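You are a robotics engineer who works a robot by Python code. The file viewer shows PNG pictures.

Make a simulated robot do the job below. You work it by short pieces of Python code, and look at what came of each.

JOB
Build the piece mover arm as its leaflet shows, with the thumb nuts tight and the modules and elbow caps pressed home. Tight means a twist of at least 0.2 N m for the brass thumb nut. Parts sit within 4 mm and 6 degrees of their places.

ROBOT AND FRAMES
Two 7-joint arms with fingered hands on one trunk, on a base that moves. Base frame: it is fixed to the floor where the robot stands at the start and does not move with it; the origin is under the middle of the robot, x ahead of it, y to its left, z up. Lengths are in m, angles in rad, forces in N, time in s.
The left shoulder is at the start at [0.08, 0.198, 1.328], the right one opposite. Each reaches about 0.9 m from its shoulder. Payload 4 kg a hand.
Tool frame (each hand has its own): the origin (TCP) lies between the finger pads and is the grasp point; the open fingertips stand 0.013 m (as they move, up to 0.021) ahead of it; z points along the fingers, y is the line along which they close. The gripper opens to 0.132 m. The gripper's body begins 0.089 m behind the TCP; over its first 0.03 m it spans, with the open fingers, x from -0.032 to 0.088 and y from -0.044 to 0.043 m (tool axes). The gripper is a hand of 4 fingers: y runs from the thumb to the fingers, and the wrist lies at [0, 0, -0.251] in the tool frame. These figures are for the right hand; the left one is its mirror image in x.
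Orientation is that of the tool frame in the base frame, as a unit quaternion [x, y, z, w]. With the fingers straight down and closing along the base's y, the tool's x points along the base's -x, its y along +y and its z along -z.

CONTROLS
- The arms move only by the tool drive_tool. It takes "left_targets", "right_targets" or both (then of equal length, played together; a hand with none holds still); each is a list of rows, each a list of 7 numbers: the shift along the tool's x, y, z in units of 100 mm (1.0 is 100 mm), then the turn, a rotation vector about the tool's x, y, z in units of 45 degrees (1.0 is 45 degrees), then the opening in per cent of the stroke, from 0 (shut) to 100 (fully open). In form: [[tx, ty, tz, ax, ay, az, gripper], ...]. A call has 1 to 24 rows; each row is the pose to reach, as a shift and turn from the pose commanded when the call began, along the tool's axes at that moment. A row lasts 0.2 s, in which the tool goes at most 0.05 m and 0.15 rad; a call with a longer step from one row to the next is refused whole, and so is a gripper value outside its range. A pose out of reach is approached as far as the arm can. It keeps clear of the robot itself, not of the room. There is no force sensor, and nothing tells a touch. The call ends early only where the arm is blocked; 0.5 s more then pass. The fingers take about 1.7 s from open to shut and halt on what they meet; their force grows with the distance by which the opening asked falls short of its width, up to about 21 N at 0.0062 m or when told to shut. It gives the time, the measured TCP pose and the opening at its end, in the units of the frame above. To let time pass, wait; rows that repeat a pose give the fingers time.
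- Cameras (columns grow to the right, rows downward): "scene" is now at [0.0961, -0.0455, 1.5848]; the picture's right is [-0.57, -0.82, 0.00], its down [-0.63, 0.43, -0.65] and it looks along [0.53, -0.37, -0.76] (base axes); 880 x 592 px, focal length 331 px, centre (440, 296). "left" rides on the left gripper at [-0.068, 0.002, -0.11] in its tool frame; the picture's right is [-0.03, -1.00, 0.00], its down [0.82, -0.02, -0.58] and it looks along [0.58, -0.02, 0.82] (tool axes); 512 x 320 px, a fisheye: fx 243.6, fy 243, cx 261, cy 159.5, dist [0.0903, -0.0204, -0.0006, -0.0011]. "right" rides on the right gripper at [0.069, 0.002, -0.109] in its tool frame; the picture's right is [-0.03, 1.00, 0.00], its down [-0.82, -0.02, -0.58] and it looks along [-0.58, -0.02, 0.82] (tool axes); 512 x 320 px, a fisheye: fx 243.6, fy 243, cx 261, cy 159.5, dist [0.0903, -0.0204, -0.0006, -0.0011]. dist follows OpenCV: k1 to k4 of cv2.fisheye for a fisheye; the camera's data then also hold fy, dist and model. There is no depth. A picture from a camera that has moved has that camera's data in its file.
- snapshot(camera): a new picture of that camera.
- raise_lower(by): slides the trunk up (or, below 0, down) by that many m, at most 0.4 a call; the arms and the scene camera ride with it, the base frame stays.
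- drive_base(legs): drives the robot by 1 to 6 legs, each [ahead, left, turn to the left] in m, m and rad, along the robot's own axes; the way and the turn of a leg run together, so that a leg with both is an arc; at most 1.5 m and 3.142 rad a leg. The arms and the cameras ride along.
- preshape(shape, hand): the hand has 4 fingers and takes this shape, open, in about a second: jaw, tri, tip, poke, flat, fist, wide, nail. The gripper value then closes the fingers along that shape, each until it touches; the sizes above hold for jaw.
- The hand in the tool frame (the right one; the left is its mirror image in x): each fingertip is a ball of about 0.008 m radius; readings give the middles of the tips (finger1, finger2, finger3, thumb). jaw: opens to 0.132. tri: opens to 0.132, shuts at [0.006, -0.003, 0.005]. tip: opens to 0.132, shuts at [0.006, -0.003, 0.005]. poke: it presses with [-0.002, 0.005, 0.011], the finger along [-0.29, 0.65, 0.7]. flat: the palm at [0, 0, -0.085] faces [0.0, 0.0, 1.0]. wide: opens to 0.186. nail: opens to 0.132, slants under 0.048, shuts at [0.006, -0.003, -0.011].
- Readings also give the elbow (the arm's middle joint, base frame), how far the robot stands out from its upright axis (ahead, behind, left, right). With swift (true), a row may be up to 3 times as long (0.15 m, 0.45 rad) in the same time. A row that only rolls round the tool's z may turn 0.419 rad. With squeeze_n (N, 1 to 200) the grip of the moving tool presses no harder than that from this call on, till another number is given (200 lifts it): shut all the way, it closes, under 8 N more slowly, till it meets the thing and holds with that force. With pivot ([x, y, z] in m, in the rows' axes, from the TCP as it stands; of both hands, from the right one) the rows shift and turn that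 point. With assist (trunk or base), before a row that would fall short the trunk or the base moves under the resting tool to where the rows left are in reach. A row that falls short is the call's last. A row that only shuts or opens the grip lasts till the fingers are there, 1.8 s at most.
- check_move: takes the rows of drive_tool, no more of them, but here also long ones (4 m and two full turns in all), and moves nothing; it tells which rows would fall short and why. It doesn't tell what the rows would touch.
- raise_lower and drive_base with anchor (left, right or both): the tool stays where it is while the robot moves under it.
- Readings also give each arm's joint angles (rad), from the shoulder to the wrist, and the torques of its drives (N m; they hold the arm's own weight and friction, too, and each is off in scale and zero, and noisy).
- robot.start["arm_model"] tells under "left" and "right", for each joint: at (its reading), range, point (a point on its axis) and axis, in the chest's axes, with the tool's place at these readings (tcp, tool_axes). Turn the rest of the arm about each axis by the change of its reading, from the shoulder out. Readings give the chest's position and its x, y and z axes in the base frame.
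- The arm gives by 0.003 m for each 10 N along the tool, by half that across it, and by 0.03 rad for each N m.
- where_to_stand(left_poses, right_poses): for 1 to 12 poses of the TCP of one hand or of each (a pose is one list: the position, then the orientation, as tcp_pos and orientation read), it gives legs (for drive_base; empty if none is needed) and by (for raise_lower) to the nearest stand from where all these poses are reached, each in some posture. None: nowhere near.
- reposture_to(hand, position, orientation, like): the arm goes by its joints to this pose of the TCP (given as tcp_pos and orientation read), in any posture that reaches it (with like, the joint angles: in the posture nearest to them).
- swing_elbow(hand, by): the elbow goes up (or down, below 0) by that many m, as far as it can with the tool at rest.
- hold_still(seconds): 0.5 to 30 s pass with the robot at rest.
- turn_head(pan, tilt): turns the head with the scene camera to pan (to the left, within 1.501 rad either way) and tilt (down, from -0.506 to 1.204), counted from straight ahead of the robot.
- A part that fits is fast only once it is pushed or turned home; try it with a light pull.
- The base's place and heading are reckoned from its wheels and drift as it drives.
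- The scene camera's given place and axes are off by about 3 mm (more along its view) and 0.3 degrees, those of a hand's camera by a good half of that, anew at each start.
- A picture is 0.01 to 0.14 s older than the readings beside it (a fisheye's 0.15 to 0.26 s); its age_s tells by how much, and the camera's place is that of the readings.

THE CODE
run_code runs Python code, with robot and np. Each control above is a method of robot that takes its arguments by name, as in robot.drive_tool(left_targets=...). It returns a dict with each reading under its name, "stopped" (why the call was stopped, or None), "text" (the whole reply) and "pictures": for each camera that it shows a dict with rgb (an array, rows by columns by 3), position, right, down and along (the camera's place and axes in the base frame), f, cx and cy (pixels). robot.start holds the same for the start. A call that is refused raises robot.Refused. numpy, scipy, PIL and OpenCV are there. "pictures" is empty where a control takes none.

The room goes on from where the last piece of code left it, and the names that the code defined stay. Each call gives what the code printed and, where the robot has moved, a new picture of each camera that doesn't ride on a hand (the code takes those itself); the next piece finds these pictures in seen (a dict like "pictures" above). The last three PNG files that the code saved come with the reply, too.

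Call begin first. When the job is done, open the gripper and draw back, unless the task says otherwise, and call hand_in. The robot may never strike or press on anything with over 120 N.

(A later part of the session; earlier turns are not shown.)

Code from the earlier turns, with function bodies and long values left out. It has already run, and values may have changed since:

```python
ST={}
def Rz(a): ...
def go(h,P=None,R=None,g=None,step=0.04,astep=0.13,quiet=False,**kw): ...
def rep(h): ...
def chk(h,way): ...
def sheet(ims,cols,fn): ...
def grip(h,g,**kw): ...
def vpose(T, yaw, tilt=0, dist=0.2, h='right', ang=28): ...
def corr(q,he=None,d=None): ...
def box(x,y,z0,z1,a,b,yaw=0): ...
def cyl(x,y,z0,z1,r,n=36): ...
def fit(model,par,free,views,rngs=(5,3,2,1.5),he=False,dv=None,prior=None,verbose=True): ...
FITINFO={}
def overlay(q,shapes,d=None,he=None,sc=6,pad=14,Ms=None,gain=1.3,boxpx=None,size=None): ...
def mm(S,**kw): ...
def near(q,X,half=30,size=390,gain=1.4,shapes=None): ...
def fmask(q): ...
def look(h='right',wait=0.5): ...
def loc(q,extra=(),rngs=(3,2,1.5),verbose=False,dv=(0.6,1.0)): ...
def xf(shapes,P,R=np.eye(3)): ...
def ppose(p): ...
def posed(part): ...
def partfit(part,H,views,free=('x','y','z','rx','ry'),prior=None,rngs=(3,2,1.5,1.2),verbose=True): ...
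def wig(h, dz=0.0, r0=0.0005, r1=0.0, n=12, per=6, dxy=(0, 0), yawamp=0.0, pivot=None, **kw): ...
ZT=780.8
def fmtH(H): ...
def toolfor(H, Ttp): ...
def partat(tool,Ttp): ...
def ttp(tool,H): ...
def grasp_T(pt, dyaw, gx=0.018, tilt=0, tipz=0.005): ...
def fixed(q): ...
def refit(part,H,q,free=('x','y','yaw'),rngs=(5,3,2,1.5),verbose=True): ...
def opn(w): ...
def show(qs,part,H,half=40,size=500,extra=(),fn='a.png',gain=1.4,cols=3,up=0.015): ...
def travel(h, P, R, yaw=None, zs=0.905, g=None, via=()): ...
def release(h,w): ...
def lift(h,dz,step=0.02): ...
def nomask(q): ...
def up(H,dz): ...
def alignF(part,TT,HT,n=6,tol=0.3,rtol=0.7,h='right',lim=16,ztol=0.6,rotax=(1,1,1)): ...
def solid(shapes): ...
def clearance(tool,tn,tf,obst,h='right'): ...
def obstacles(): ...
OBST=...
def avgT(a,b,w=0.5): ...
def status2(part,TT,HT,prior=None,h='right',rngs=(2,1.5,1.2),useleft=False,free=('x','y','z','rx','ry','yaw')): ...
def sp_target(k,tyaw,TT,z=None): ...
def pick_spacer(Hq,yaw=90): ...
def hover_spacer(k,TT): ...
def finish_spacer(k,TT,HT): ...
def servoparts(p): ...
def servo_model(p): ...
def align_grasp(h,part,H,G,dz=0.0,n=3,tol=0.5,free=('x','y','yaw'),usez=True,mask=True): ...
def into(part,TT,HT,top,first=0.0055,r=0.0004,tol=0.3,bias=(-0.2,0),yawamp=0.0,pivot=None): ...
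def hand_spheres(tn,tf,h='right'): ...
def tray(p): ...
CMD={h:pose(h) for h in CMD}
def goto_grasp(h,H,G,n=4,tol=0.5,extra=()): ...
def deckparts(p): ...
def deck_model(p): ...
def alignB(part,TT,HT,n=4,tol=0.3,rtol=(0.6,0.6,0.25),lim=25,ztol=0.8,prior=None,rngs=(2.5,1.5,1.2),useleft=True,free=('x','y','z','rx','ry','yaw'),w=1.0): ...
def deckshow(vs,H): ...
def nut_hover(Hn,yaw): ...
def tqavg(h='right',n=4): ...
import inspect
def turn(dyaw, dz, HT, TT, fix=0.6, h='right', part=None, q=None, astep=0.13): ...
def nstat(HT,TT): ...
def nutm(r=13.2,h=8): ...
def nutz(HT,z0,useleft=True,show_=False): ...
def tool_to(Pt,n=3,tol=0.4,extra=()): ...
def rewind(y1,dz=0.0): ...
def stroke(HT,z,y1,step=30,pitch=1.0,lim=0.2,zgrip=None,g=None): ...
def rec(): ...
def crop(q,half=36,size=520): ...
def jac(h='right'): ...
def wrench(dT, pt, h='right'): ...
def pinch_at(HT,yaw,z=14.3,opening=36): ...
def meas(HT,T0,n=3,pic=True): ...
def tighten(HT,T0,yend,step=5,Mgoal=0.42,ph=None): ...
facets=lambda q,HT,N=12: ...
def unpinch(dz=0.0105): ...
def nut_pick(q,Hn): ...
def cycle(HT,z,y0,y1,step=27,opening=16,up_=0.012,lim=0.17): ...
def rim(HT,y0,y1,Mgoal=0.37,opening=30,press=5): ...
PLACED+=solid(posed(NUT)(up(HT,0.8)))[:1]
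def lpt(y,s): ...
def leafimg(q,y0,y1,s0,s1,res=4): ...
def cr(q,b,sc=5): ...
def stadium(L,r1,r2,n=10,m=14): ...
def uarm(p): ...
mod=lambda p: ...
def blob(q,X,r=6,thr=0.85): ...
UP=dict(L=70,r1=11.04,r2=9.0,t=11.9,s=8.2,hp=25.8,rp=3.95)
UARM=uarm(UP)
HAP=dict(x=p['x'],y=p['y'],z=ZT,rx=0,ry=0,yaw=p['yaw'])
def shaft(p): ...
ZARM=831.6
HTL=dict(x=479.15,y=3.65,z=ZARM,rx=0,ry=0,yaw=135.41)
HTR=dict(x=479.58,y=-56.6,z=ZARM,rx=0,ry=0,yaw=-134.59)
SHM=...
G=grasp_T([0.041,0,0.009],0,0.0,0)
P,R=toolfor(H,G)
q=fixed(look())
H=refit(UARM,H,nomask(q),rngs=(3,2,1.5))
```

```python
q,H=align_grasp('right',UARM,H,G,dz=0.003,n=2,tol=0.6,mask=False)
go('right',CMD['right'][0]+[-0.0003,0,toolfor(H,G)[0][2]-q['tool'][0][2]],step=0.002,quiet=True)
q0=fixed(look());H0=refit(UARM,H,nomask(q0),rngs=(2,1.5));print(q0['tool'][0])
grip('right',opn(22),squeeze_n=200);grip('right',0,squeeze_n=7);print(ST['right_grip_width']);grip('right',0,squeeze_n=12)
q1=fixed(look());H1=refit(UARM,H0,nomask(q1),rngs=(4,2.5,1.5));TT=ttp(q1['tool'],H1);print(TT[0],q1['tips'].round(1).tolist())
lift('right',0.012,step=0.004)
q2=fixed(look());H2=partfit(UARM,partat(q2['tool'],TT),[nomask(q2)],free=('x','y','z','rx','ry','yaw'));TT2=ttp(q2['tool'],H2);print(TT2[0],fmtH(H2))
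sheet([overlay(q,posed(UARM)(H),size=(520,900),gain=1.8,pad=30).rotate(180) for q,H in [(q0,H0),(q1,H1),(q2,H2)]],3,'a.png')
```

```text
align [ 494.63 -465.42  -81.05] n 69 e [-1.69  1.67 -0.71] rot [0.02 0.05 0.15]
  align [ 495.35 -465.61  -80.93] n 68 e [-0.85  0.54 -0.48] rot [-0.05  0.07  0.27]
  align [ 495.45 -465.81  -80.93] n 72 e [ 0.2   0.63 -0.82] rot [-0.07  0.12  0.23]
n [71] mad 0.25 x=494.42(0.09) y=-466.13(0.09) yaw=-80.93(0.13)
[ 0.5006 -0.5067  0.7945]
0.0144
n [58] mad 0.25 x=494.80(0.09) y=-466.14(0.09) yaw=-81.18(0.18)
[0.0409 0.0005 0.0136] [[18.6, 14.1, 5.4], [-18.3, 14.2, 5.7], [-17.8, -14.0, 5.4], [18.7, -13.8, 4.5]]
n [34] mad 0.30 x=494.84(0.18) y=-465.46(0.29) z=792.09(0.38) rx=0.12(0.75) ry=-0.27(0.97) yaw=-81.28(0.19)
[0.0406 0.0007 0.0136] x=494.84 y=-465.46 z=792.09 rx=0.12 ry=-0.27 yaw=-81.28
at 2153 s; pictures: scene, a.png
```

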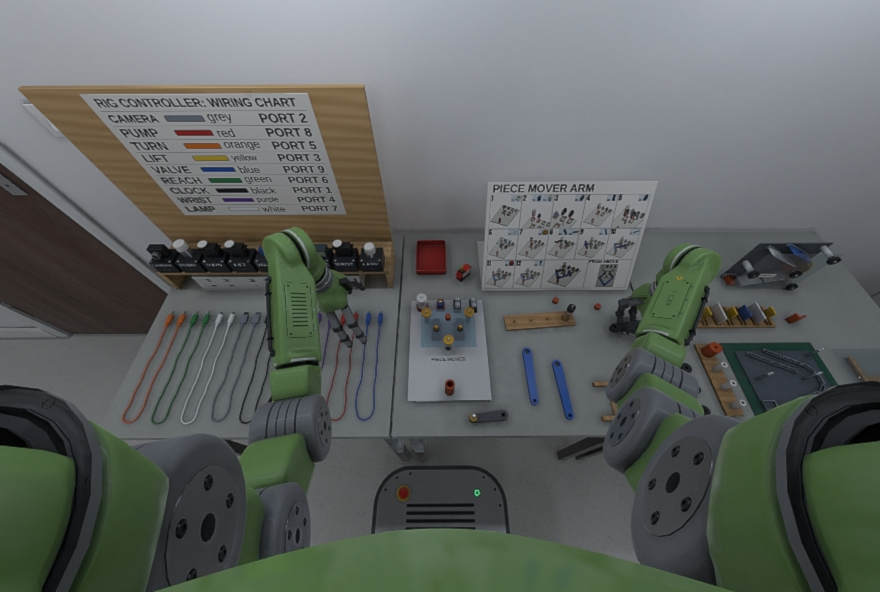

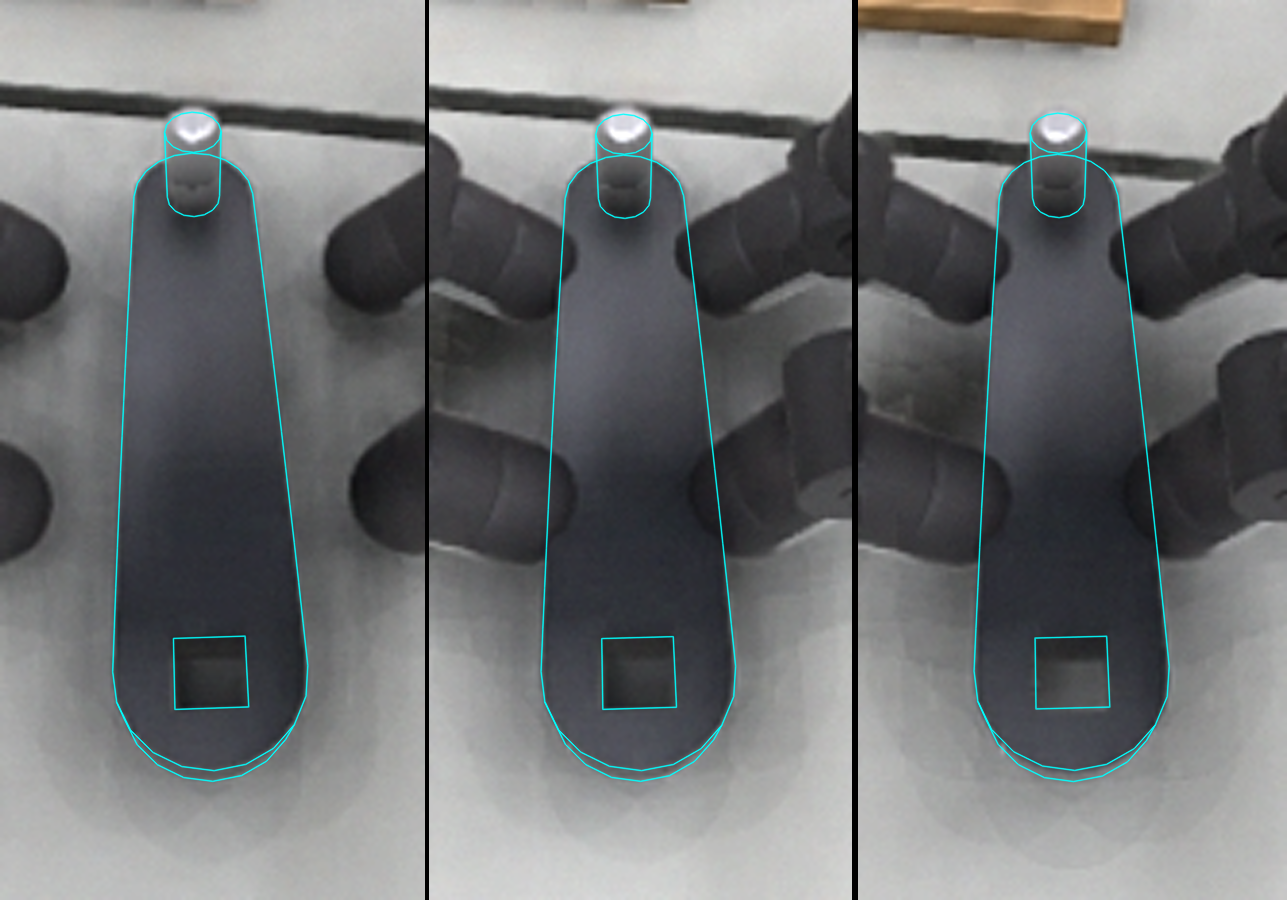

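```python
UARM[1]['feat']='any';UARM[1]['thr']=5
lift('right',0.095,step=0.02)
HT=HTL;P,R=toolfor(up(HT,32),TT)
travel('right',P+[-0.002,0,0],R,yaw=135.4,zs=0.905,via=[(0.45,-0.42),(0.43,-0.2)]);rep('right')
vs,H,TT2=status2(UARM,TT,HT,useleft=True);print(TT[0],TT2[0])
show(vs,UARM,dict(H),half=110,size=780,up=0.0,extra=SHM['L'],gain=1.7)
```

```text
right P [0.45   0.0296 0.8742] err mm [ 1.6 -3.2 -3. ] rot deg [ 0.04 -0.   -0.18] w 0.0146 q [-0.555, -0.07, 0.89, 1.018, 2.285, 2.323, -1.091]
x=0.12 y=-2.09 z=29.02 rx=0.33 ry=-0.12 yaw=-0.48 inhand [40.81  0.77 13.68] lag [ 2.46 -1.94 -2.86] tq [11.44, 11.92, 6.59] [85, 54]
[0.0409 0.0005 0.0136] [0.0408 0.0008 0.0137]
at 2165 s; pictures: scene, a.png
```

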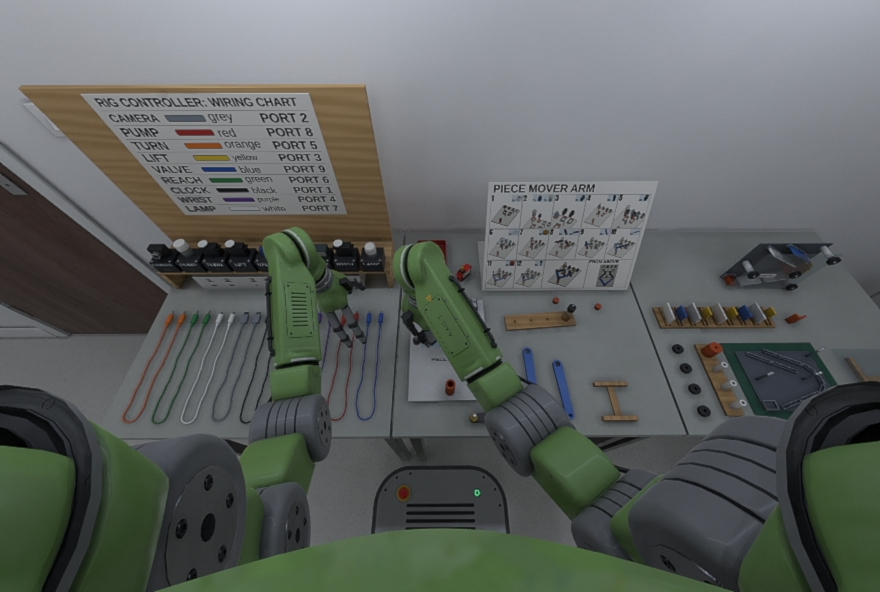

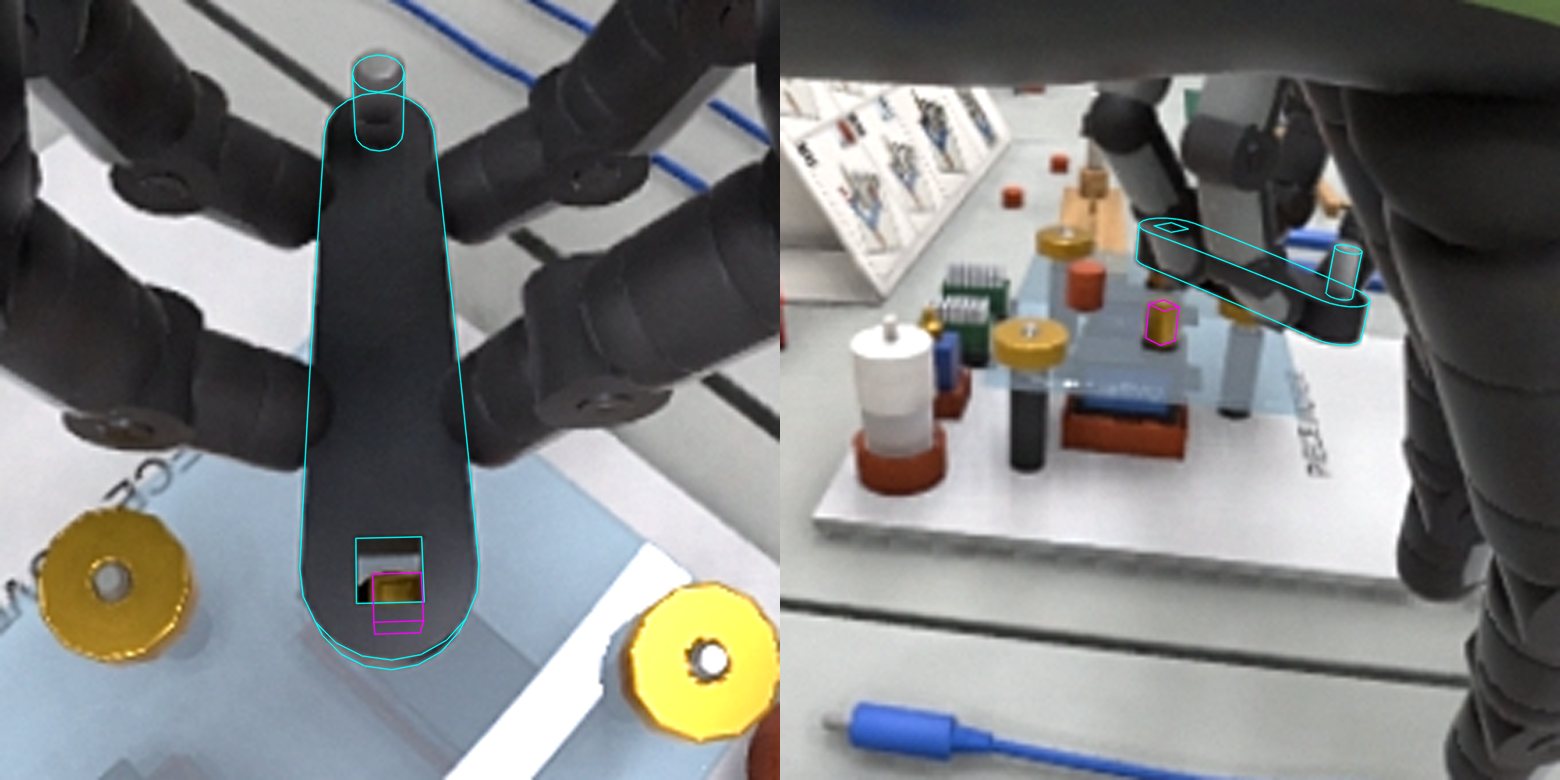

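```python
TT=avgT([TT,TT2]) if False else TT2
q,H=alignF(UARM,TT,up(HT,20),n=1,lim=25)
q,H=alignF(UARM,TT,up(HT,15.8),tol=0.25,n=4,ztol=0.8,rtol=0.6)
vs,H,TT2=status2(UARM,TT,HT,useleft=True)
sheet([near(v,ppose(H)[0]+[0,0,0.003],half=h_,size=780,gain=1.7,shapes=posed(UARM)(H)+SHM['L']).rotate(180) for v,h_ in zip(vs,(35,40))],2,'a.png')
```

```text
e [-0.09  2.11 -9.03] rot [-0.34  0.12  0.48] n 29 mad 0.10
  e [-1.47 -0.03 -1.05] rot [-0.26  0.09  0.42] n 37 mad 0.08
  e [-1.48 -0.07 -5.26] rot [-0.26  0.09  0.42] n 37 mad 0.09
  e [-0.26 -0.32 -0.88] rot [-0.28  0.05  0.44] n 37 mad 0.06
  e [0.12 0.26 0.52] rot [-0.22  0.06  0.45] n 38 mad 0.13
  e [ 0.7  -0.25 -0.43] rot [-0.28  0.07  0.48] n 39 mad 0.10
  e [ 0.11  0.36 -0.12] rot [ 0.26 -0.02  0.02] n 37 mad 0.11
x=-0.13 y=-0.51 z=15.85 rx=-0.85 ry=-0.03 yaw=0.06 inhand [40.9   0.89 13.8 ] lag [ 3.32 -1.89 -1.91] tq [11.31, 11.36, 6.66] [93, 56]
at 2179 s; pictures: scene, a.png
```

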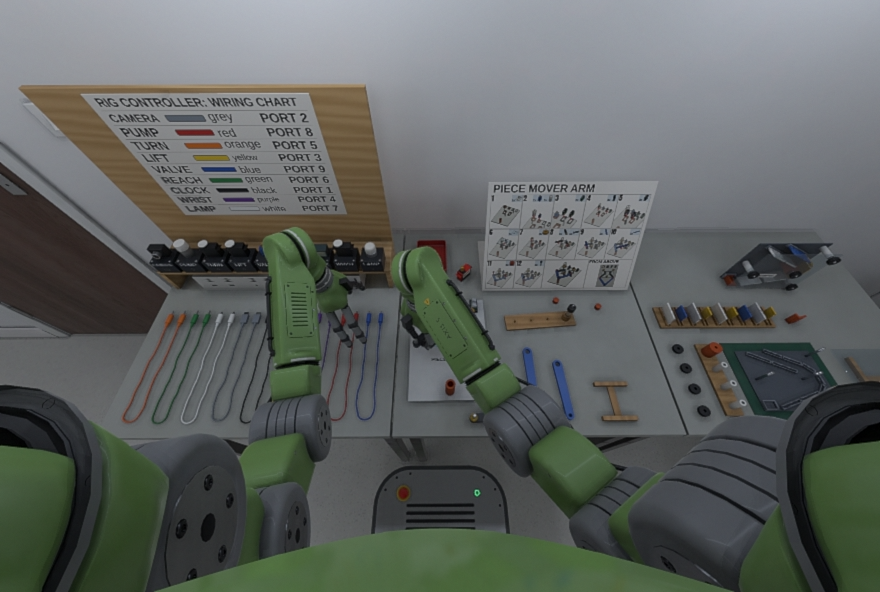

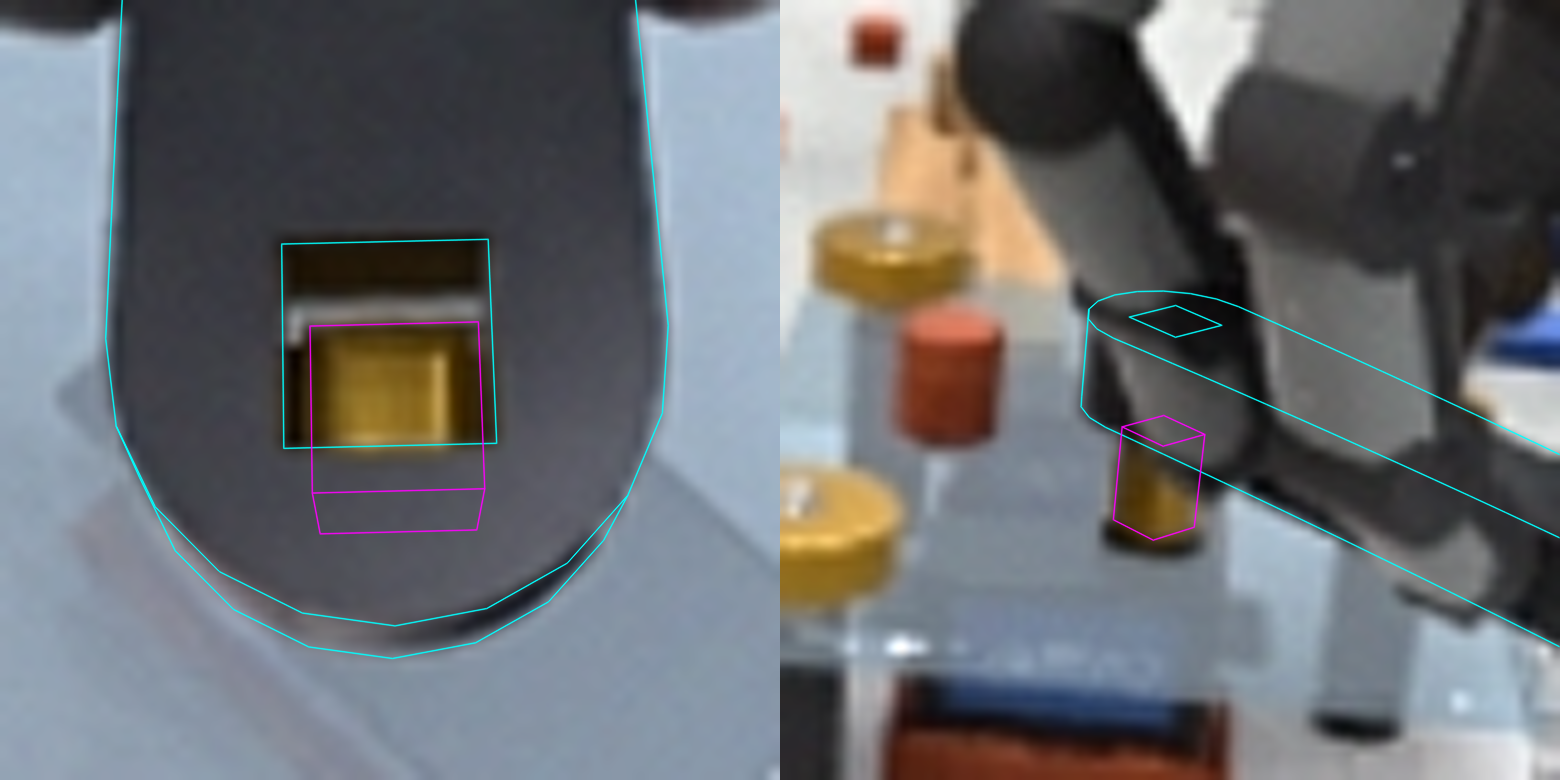

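```python
TT=TT2
lag0=(vs[0]['tool'][0][2]-CMD['right'][0][2])*1000
wig('right',-0.0055,0.0003,0.0003,n=16,dxy=(-0.0002,0.0003));vs,H,TT2=status2(UARM,TT,HT,useleft=True)
if (vs[0]['tool'][0][2]-CMD['right'][0][2])*1000-lag0<1.8:
    wig('right',-0.006,0.0002,0.0002,n=8,per=4,dxy=(0.6e-3*(HT['x']-H['x']),0.6e-3*(HT['y']-H['y'])));vs,H,TT2=status2(UARM,TT,HT,useleft=True)
sheet([near(v,ppose(H)[0]+[0,0,0.003],half=h_,size=780,gain=1.7,shapes=posed(UARM)(H)+SHM['L']).rotate(180) for v,h_ in zip(vs,(35,60))],2,'a.png')
```

```text
x=-0.25 y=0.39 z=10.71 rx=-0.32 ry=-0.43 yaw=-0.09 inhand [40.77  0.87 13.89] lag [ 3.46 -1.4  -1.44] tq [11.4, 11.49, 6.51] [89, 54]
x=-0.30 y=-0.71 z=3.45 rx=-0.13 ry=-0.18 yaw=-0.24 inhand [40.8   0.88 13.84] lag [ 3.26 -2.21 -2.79] tq [11.45, 11.6, 6.12] [90, 57]
at 2185 s; pictures: scene, a.png
```

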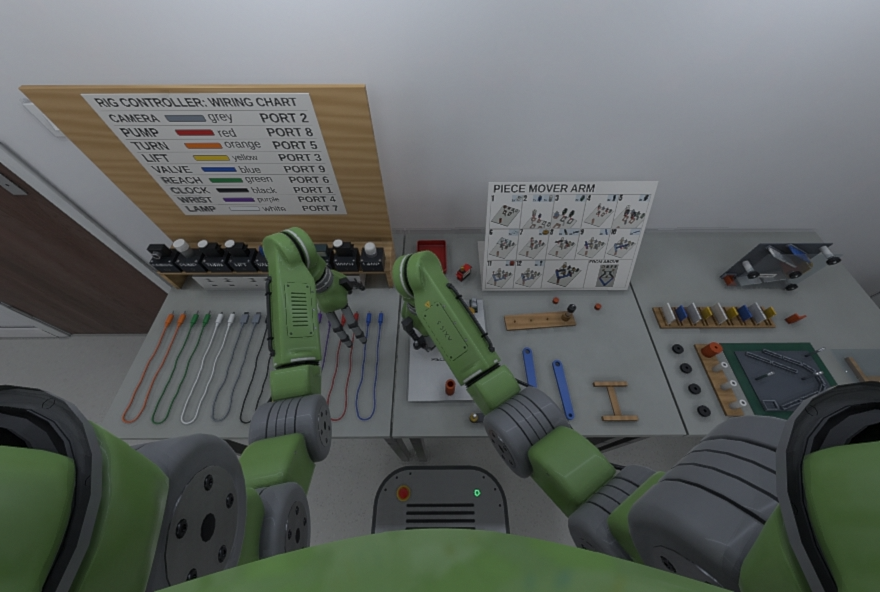

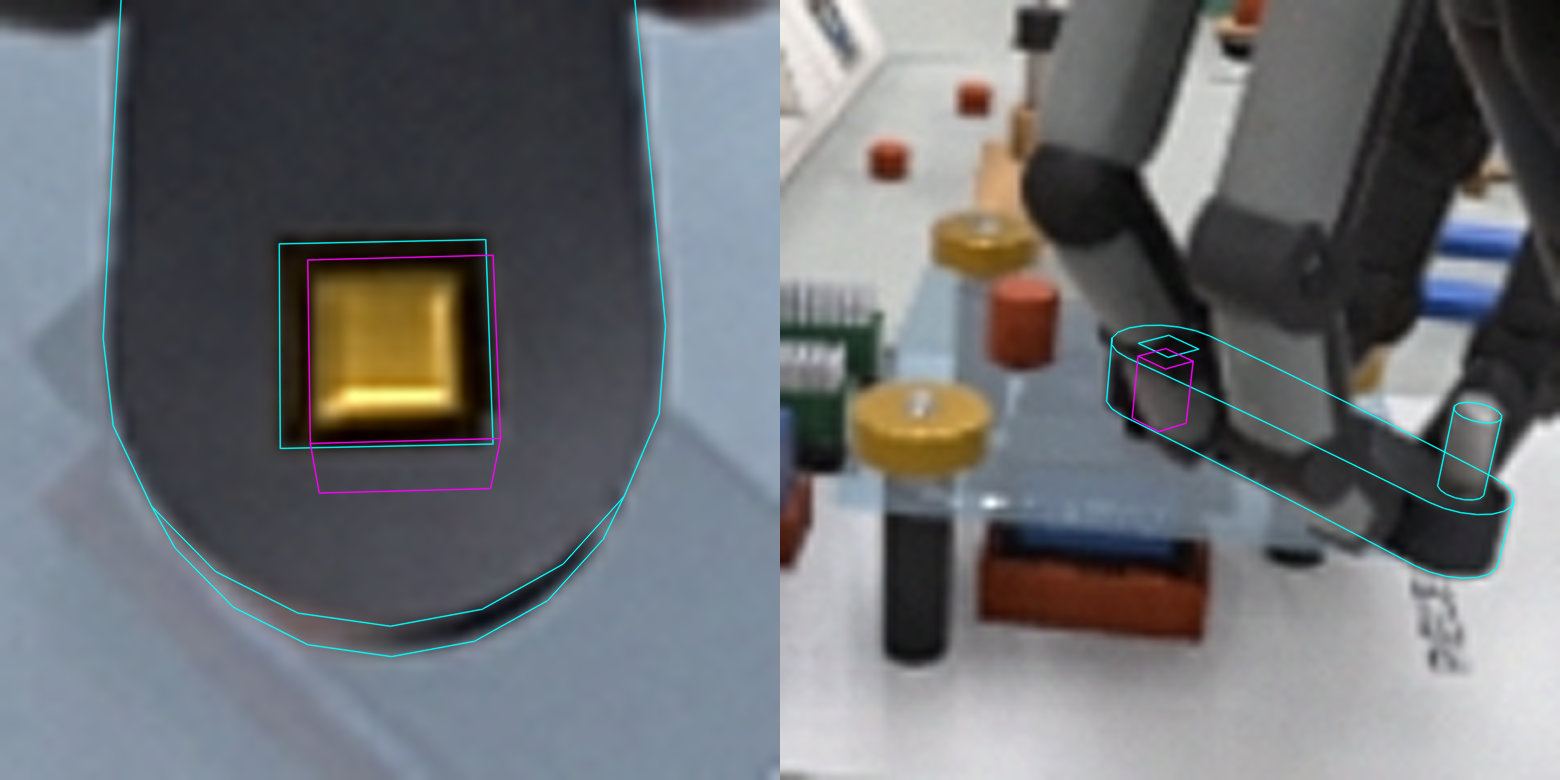

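```python
for k in range(3):
    wig('right',-0.002,0.0001,0.0001,n=4,per=4,dxy=(0,0.0001));vs,H,TT2=status2(UARM,TT,HT,useleft=True)
    if H['z']-HT['z']<-0.6 or (vs[0]['tool'][0][2]-CMD['right'][0][2])*1000-lag0>1.3: break
sheet([near(v,ppose(H)[0]+[0,0,0.003],half=h_,size=780,gain=1.7,shapes=posed(UARM)(H)+SHM['L']).rotate(180) for v,h_ in zip(vs,(35,60))],2,'a.png')
```

```text
x=0.62 y=-0.08 z=2.00 rx=-0.47 ry=-0.05 yaw=-0.06 inhand [40.79  0.96 13.86] lag [ 4.23 -1.65 -2.19] tq [11.48, 11.59, 6.7] [82, 53]
x=0.35 y=-0.09 z=0.66 rx=-1.02 ry=0.08 yaw=0.06 inhand [40.87  1.04 13.75] lag [ 3.95 -1.66 -1.66] tq [11.52, 11.66, 6.65] [84, 54]
x=0.07 y=0.15 z=-0.88 rx=-1.19 ry=0.50 yaw=-0.29 inhand [40.79  1.06 13.63] lag [ 3.75 -1.56 -1.31] tq [10.14, 10.51, 5.83] [82, 55]
at 2191 s; pictures: scene, a.png
```

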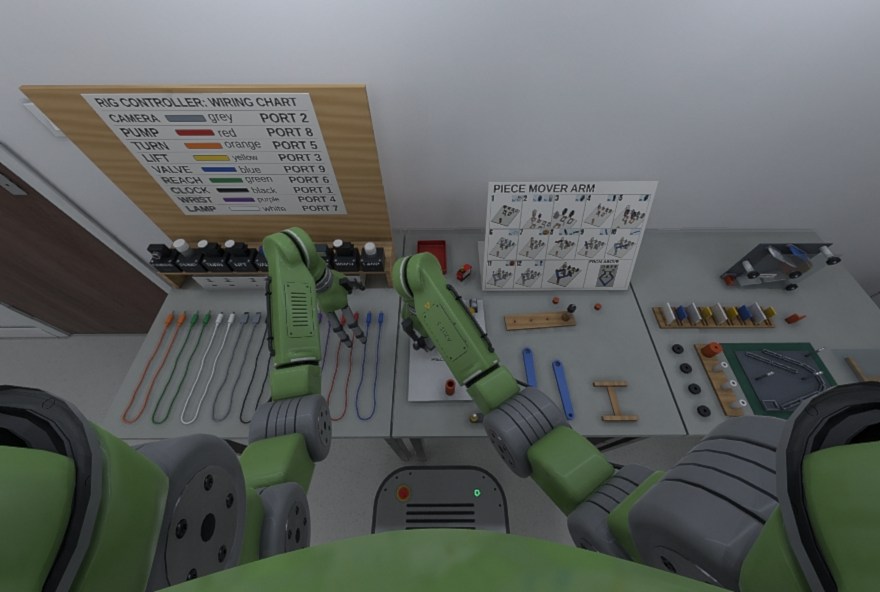

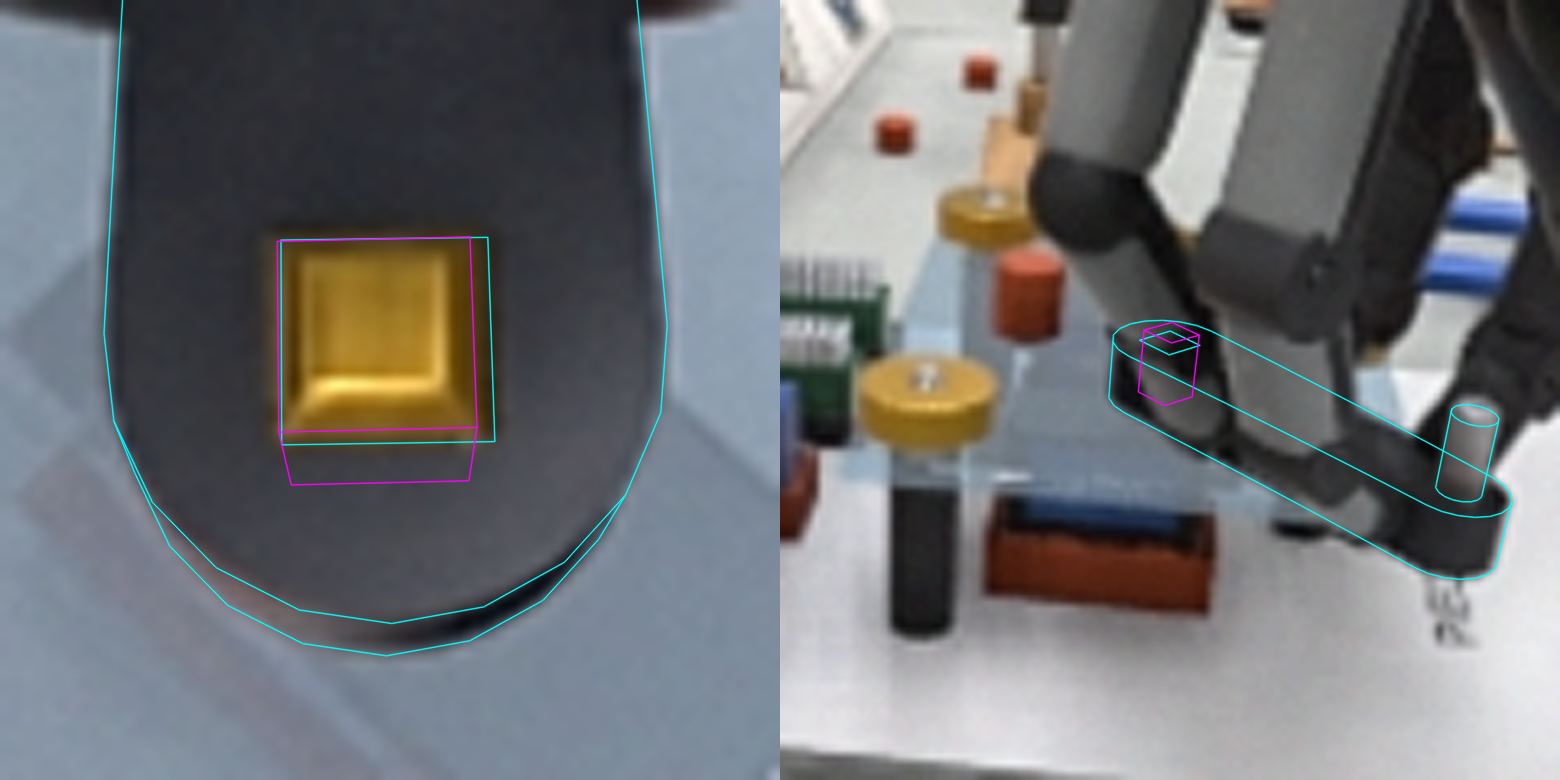

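```python
go('right',CMD['right'][0]+[0,0,0.0006],quiet=True)
grip('right',0,squeeze_n=4);release('right',29)
go('right',CMD['right'][0]+[0,0,0.035],step=0.006,quiet=True);release('right',60)
q=loc(look(),posed(UARM)(H));ql=loc(look('left',0),posed(UARM)(H))
HAL=partfit(UARM,up(HT,-0.7),[nomask(q),nomask(ql)],free=('x','y','z','rx','ry','yaw'),prior=dict(z=1,rx=3,ry=3));print({k:round(HAL[k]-HT[k],2) for k in HT})
sheet([overlay(v,posed(UARM)(HAL),size=(780,780),gain=1.7,pad=25).rotate(180) for v in (q,ql)],2,'a.png')
```

```text
n [81, 59] mad 0.25 x=479.64(0.17) y=3.63(0.20) z=831.08(0.27) rx=-0.24(0.83) ry=-0.94(0.78) yaw=135.03(0.17)
{'x': np.float64(0.49), 'y': np.float64(-0.02), 'z': np.float64(-0.52), 'rx': np.float64(-0.24), 'ry': np.float64(-0.94), 'yaw': np.float64(-0.38)}
at 2196 s; pictures: scene, a.png
```

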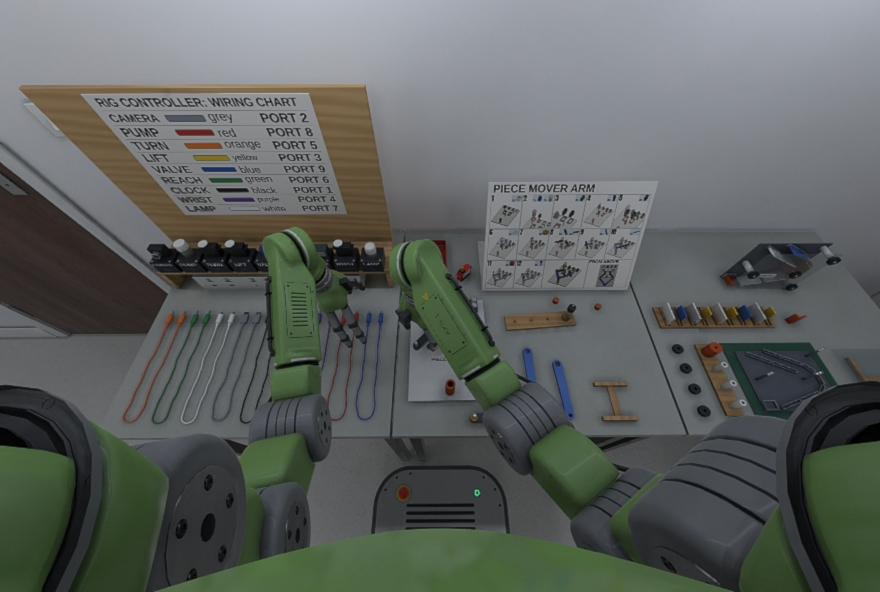

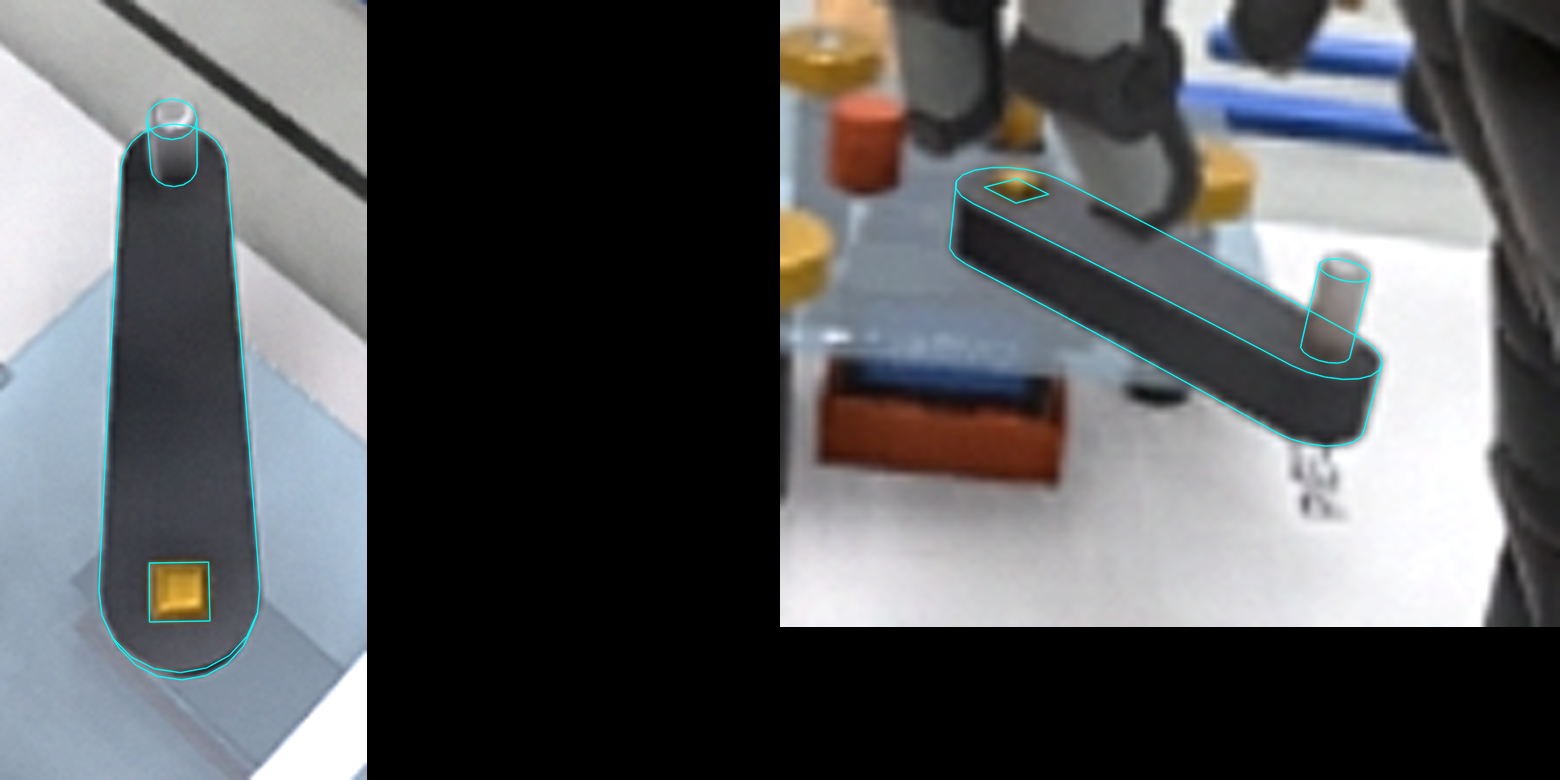

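```python
OBST['armP']=posed(UARM)(HAL)[0::2];PLACED+=solid(posed(UARM)(HAL)[0::2])
release('right',132);lift('right',0.03)
YV=[];Tg=[0.275,-0.116,0.795]
for yw,tl,d in[(97,5,0.215),(170,0,0.22),(30,0,0.225)]:
    P,R=vpose(Tg,yw,tl,d,ang=28);c=clearance((P,R),74,74,obstacles());print(yw,P,c)
    if min(c.values())<15: continue
    try: travel('right',P,R,yaw=yw,zs=max(0.905,P[2]))
    except RuntimeError as e: print(e);continue
    YV.append(fixed(look()))
def yarm(p):
    return uarm(dict(UP,hp=p['hp']))[:2]+[mm(cyl(UP['L'],0,p['hc'],p['hp'],UP['rp'],16),feat='light',thr=8,mode='s',draw='tbsf'),mm(cyl(UP['L'],0,UP['t'],p['hc'],p['rc'],24),feat='yellow+',thr=8,mode='tbs',draw='tbsf')]
p=dict(x=278.9,y=-151.5,z=ZT,rx=0,ry=0,yaw=97,hp=32,hc=18,rc=7)
mod=lambda p:xf(yarm(p),*ppose(p))
p=fit(mod,p,['x','y','yaw'],YV,rngs=(5,3,2),dv=(0.3,0.5))
p=fit(mod,p,['x','y','yaw','hc','rc'],YV,rngs=(3,2,1.5,1.2),dv=(0.3,0.5))
D=FITINFO['D'];YVc=[dict(corr(q,None,d),cam='fixed') for q,d in zip(YV,D)]
sheet([overlay(q,mod(p),size=(760,700),gain=1.8).rotate(180) for q in YVc],2,'a.png')
```

```text
97 [ 0.2805 -0.1409  0.8774] {'plate': 73.4, 'post': 74.3, 'table': 82.1, 'deck': 83.0}
170 [ 0.3097 -0.1197  0.8793] {'post': 25.0, 'armY': 68.7, 'plate': 76.9, 'table': 85.5}
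30 [ 0.244  -0.1366  0.8837] {'armY': 72.2, 'table': 89.9, 'post': 102.5, 'plate': 103.2}
n [80, 94, 89] mad 0.24 x=277.12(0.22) y=-150.37(0.21) yaw=95.54(0.15)
n [91, 102, 95] mad 0.20 x=277.09(0.22) y=-150.36(0.21) yaw=95.49(0.13) hc=20.45(0.57) rc=8.23(0.12)
at 2213 s; pictures: scene, a.png
```

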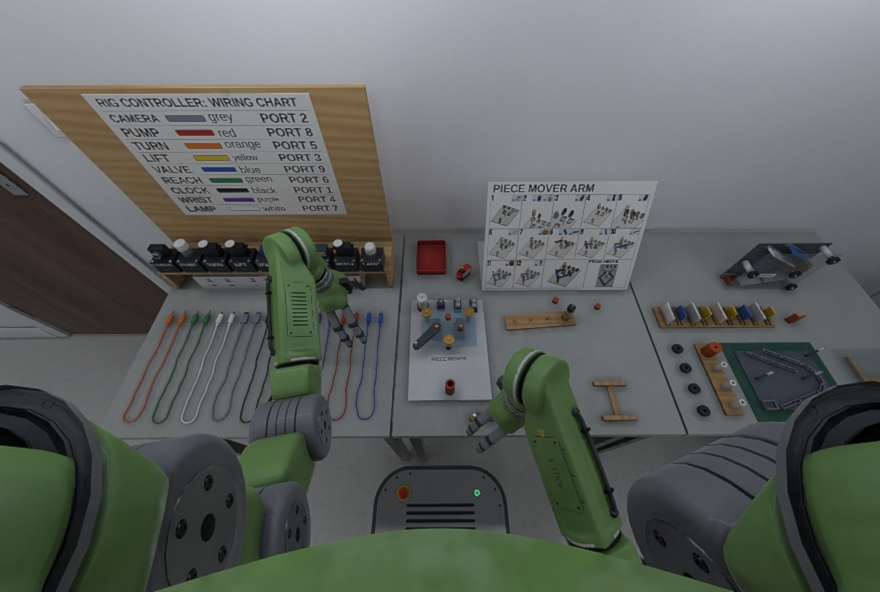

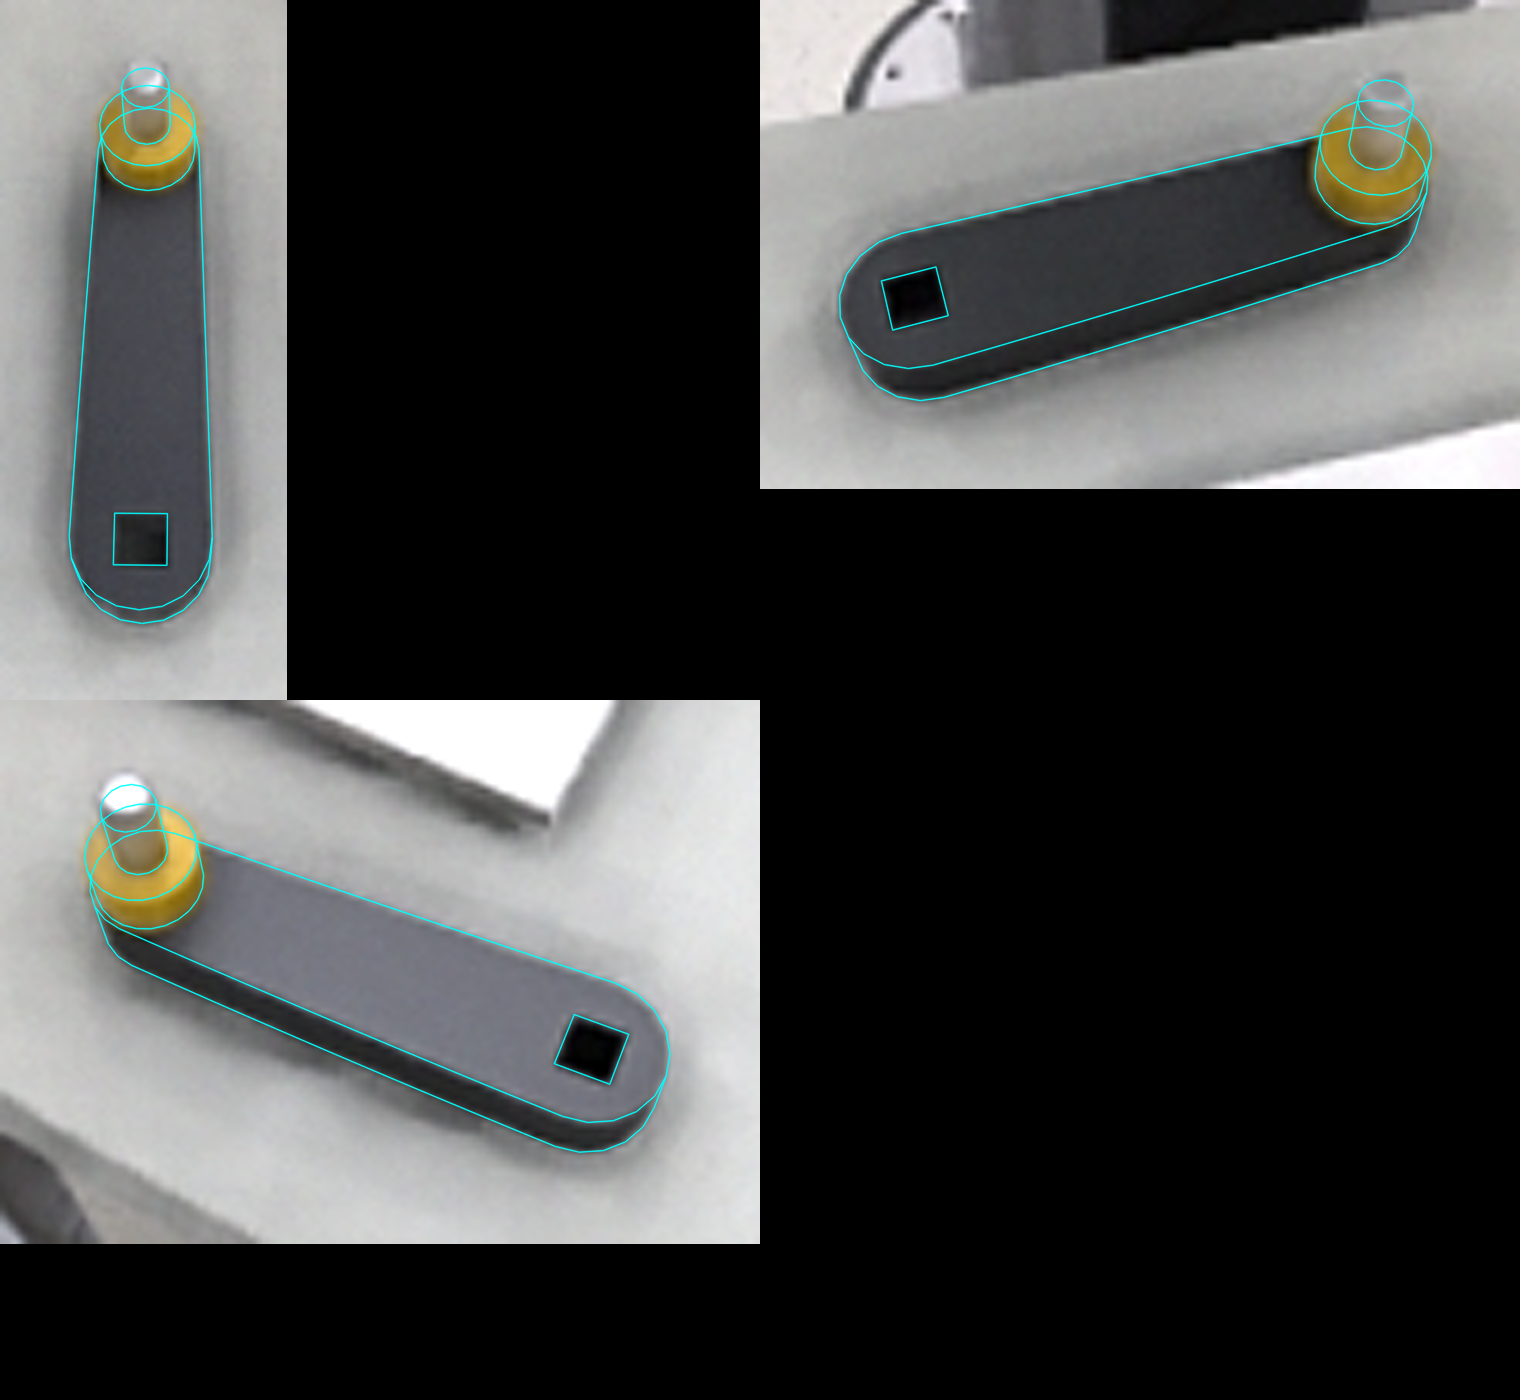

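```python
YP=dict(hp=33.8,hc=20.0,rc=8.2);YARM=yarm(YP);YARM[1]['feat']='any';YARM[1]['thr']=5
HAY={k:p[k] for k in('x','y','z','rx','ry','yaw')}
G=grasp_T([0.039,0,0.009],0,0.0,0)
ob={k:v for k,v in obstacles().items() if k not in('armY','table')}
print(clearance(toolfor(HAY,G),27,27,ob),clearance(toolfor(HTR,G),23,23,ob))
release('right',36)
P,R=toolfor(up(HTR,35),G)
travel('right',P,R,yaw=225.4,zs=0.905);rep('right')
print(chk('right',[(P-[0,0,0.036],Rz(3)@R,None)]))
```

```text
{'plate': 0.9, 'post': 40.7, 'deck': 98.0, 'nutF': 114.6} {'deck': 2.2, 'nutF': 6.8, 'studF': 15.3, 'nutR': 17.4}
right P [ 0.4537 -0.0852  0.8781] err mm [ 1.5 -0.8 -2.5] rot deg [ 0.12 -0.19  0.02] w 0.0352 q [-0.298, -0.403, 1.29, 0.89, 2.358, 2.211, -2.848]
every row is in reach
right fingertips at the last pose, as now bent (base frame): [[0.732, -0.417, 0.838], [0.7, -0.435, 0.838], [0.675, -0.39, 0.838], [0.706, -0.372, 0.837]]
at 2223 s; pictures: scene
```

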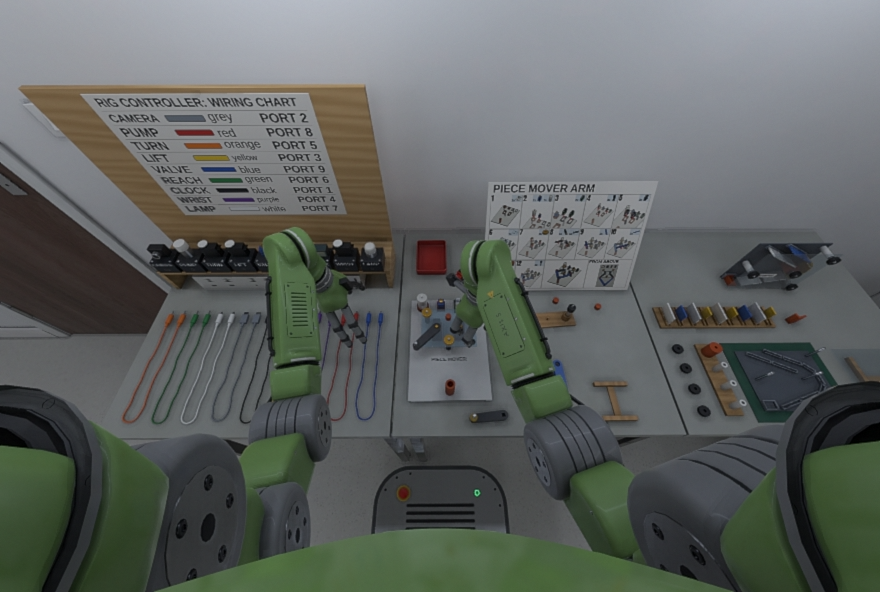

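```python
print(clearance(toolfor(HAY,G),23,23,ob))
P,R=toolfor(HAY,G);release('right',30)
travel('right',P+[-0.001,0,0.04],R,yaw=HAY['yaw'],zs=0.905,via=[(0.36,-0.13)])
q=fixed(look());H=refit(YARM,HAY,nomask(q),rngs=(4,2.5,1.5))
q,H=align_grasp('right',YARM,H,G,dz=0.04,n=1,tol=0.8,mask=False)
go('right',CMD['right'][0]+[0,0,-0.028],step=0.01,quiet=True)
q,H=align_grasp('right',YARM,H,G,dz=0.012,n=2,tol=0.7,mask=False)
go('right',CMD['right'][0]+[0,0,-0.009],step=0.005,quiet=True)
q,H=align_grasp('right',YARM,H,G,dz=0.003,n=2,tol=0.6,mask=False)
show([q],YARM,H,half=130,size=900,up=0.005,gain=1.8);rep('right')
```

```text
{'plate': 3.1, 'post': 41.3, 'deck': 100.0, 'nutF': 116.6}
n [96] mad 0.28 x=276.43(0.12) y=-151.13(0.11) yaw=95.39(0.16)
  align [ 276.46 -151.15   95.39] n 94 e [-1.69 -0.18  2.42] rot [ 0.06  0.2  -0.11]
  align [ 275.99 -150.72   95.38] n 93 e [-0.86  0.62  1.28] rot [-0.01  0.15 -0.15]
  align [ 276.44 -150.08   95.35] n 84 e [-1.15  0.65  0.62] rot [ 0.08  0.09 -0.21]
  align [ 276.63 -151.18   95.48] n 84 e [ 0.44  1.12 -0.86] rot [ 0.06  0.05 -0.04]
  align [ 276.22 -150.6    95.52] n 87 e [-0.41 -0.08  1.14] rot [ 0.06  0.1  -0.07]
  align [ 276.83 -150.34   95.48] n 94 e [-0.12 -0.48  0.74] rot [ 0.08  0.19 -0.08]
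right P [ 0.274  -0.1118  0.7977] err mm [ 3.3 -1.4 -1.4] rot deg [ 0.03 -0.16  0.07] w 0.0298 q [-0.431, -0.728, 0.634, 1.805, 2.414, 2.112, -0.391]
at 2242 s; pictures: scene, a.png
```

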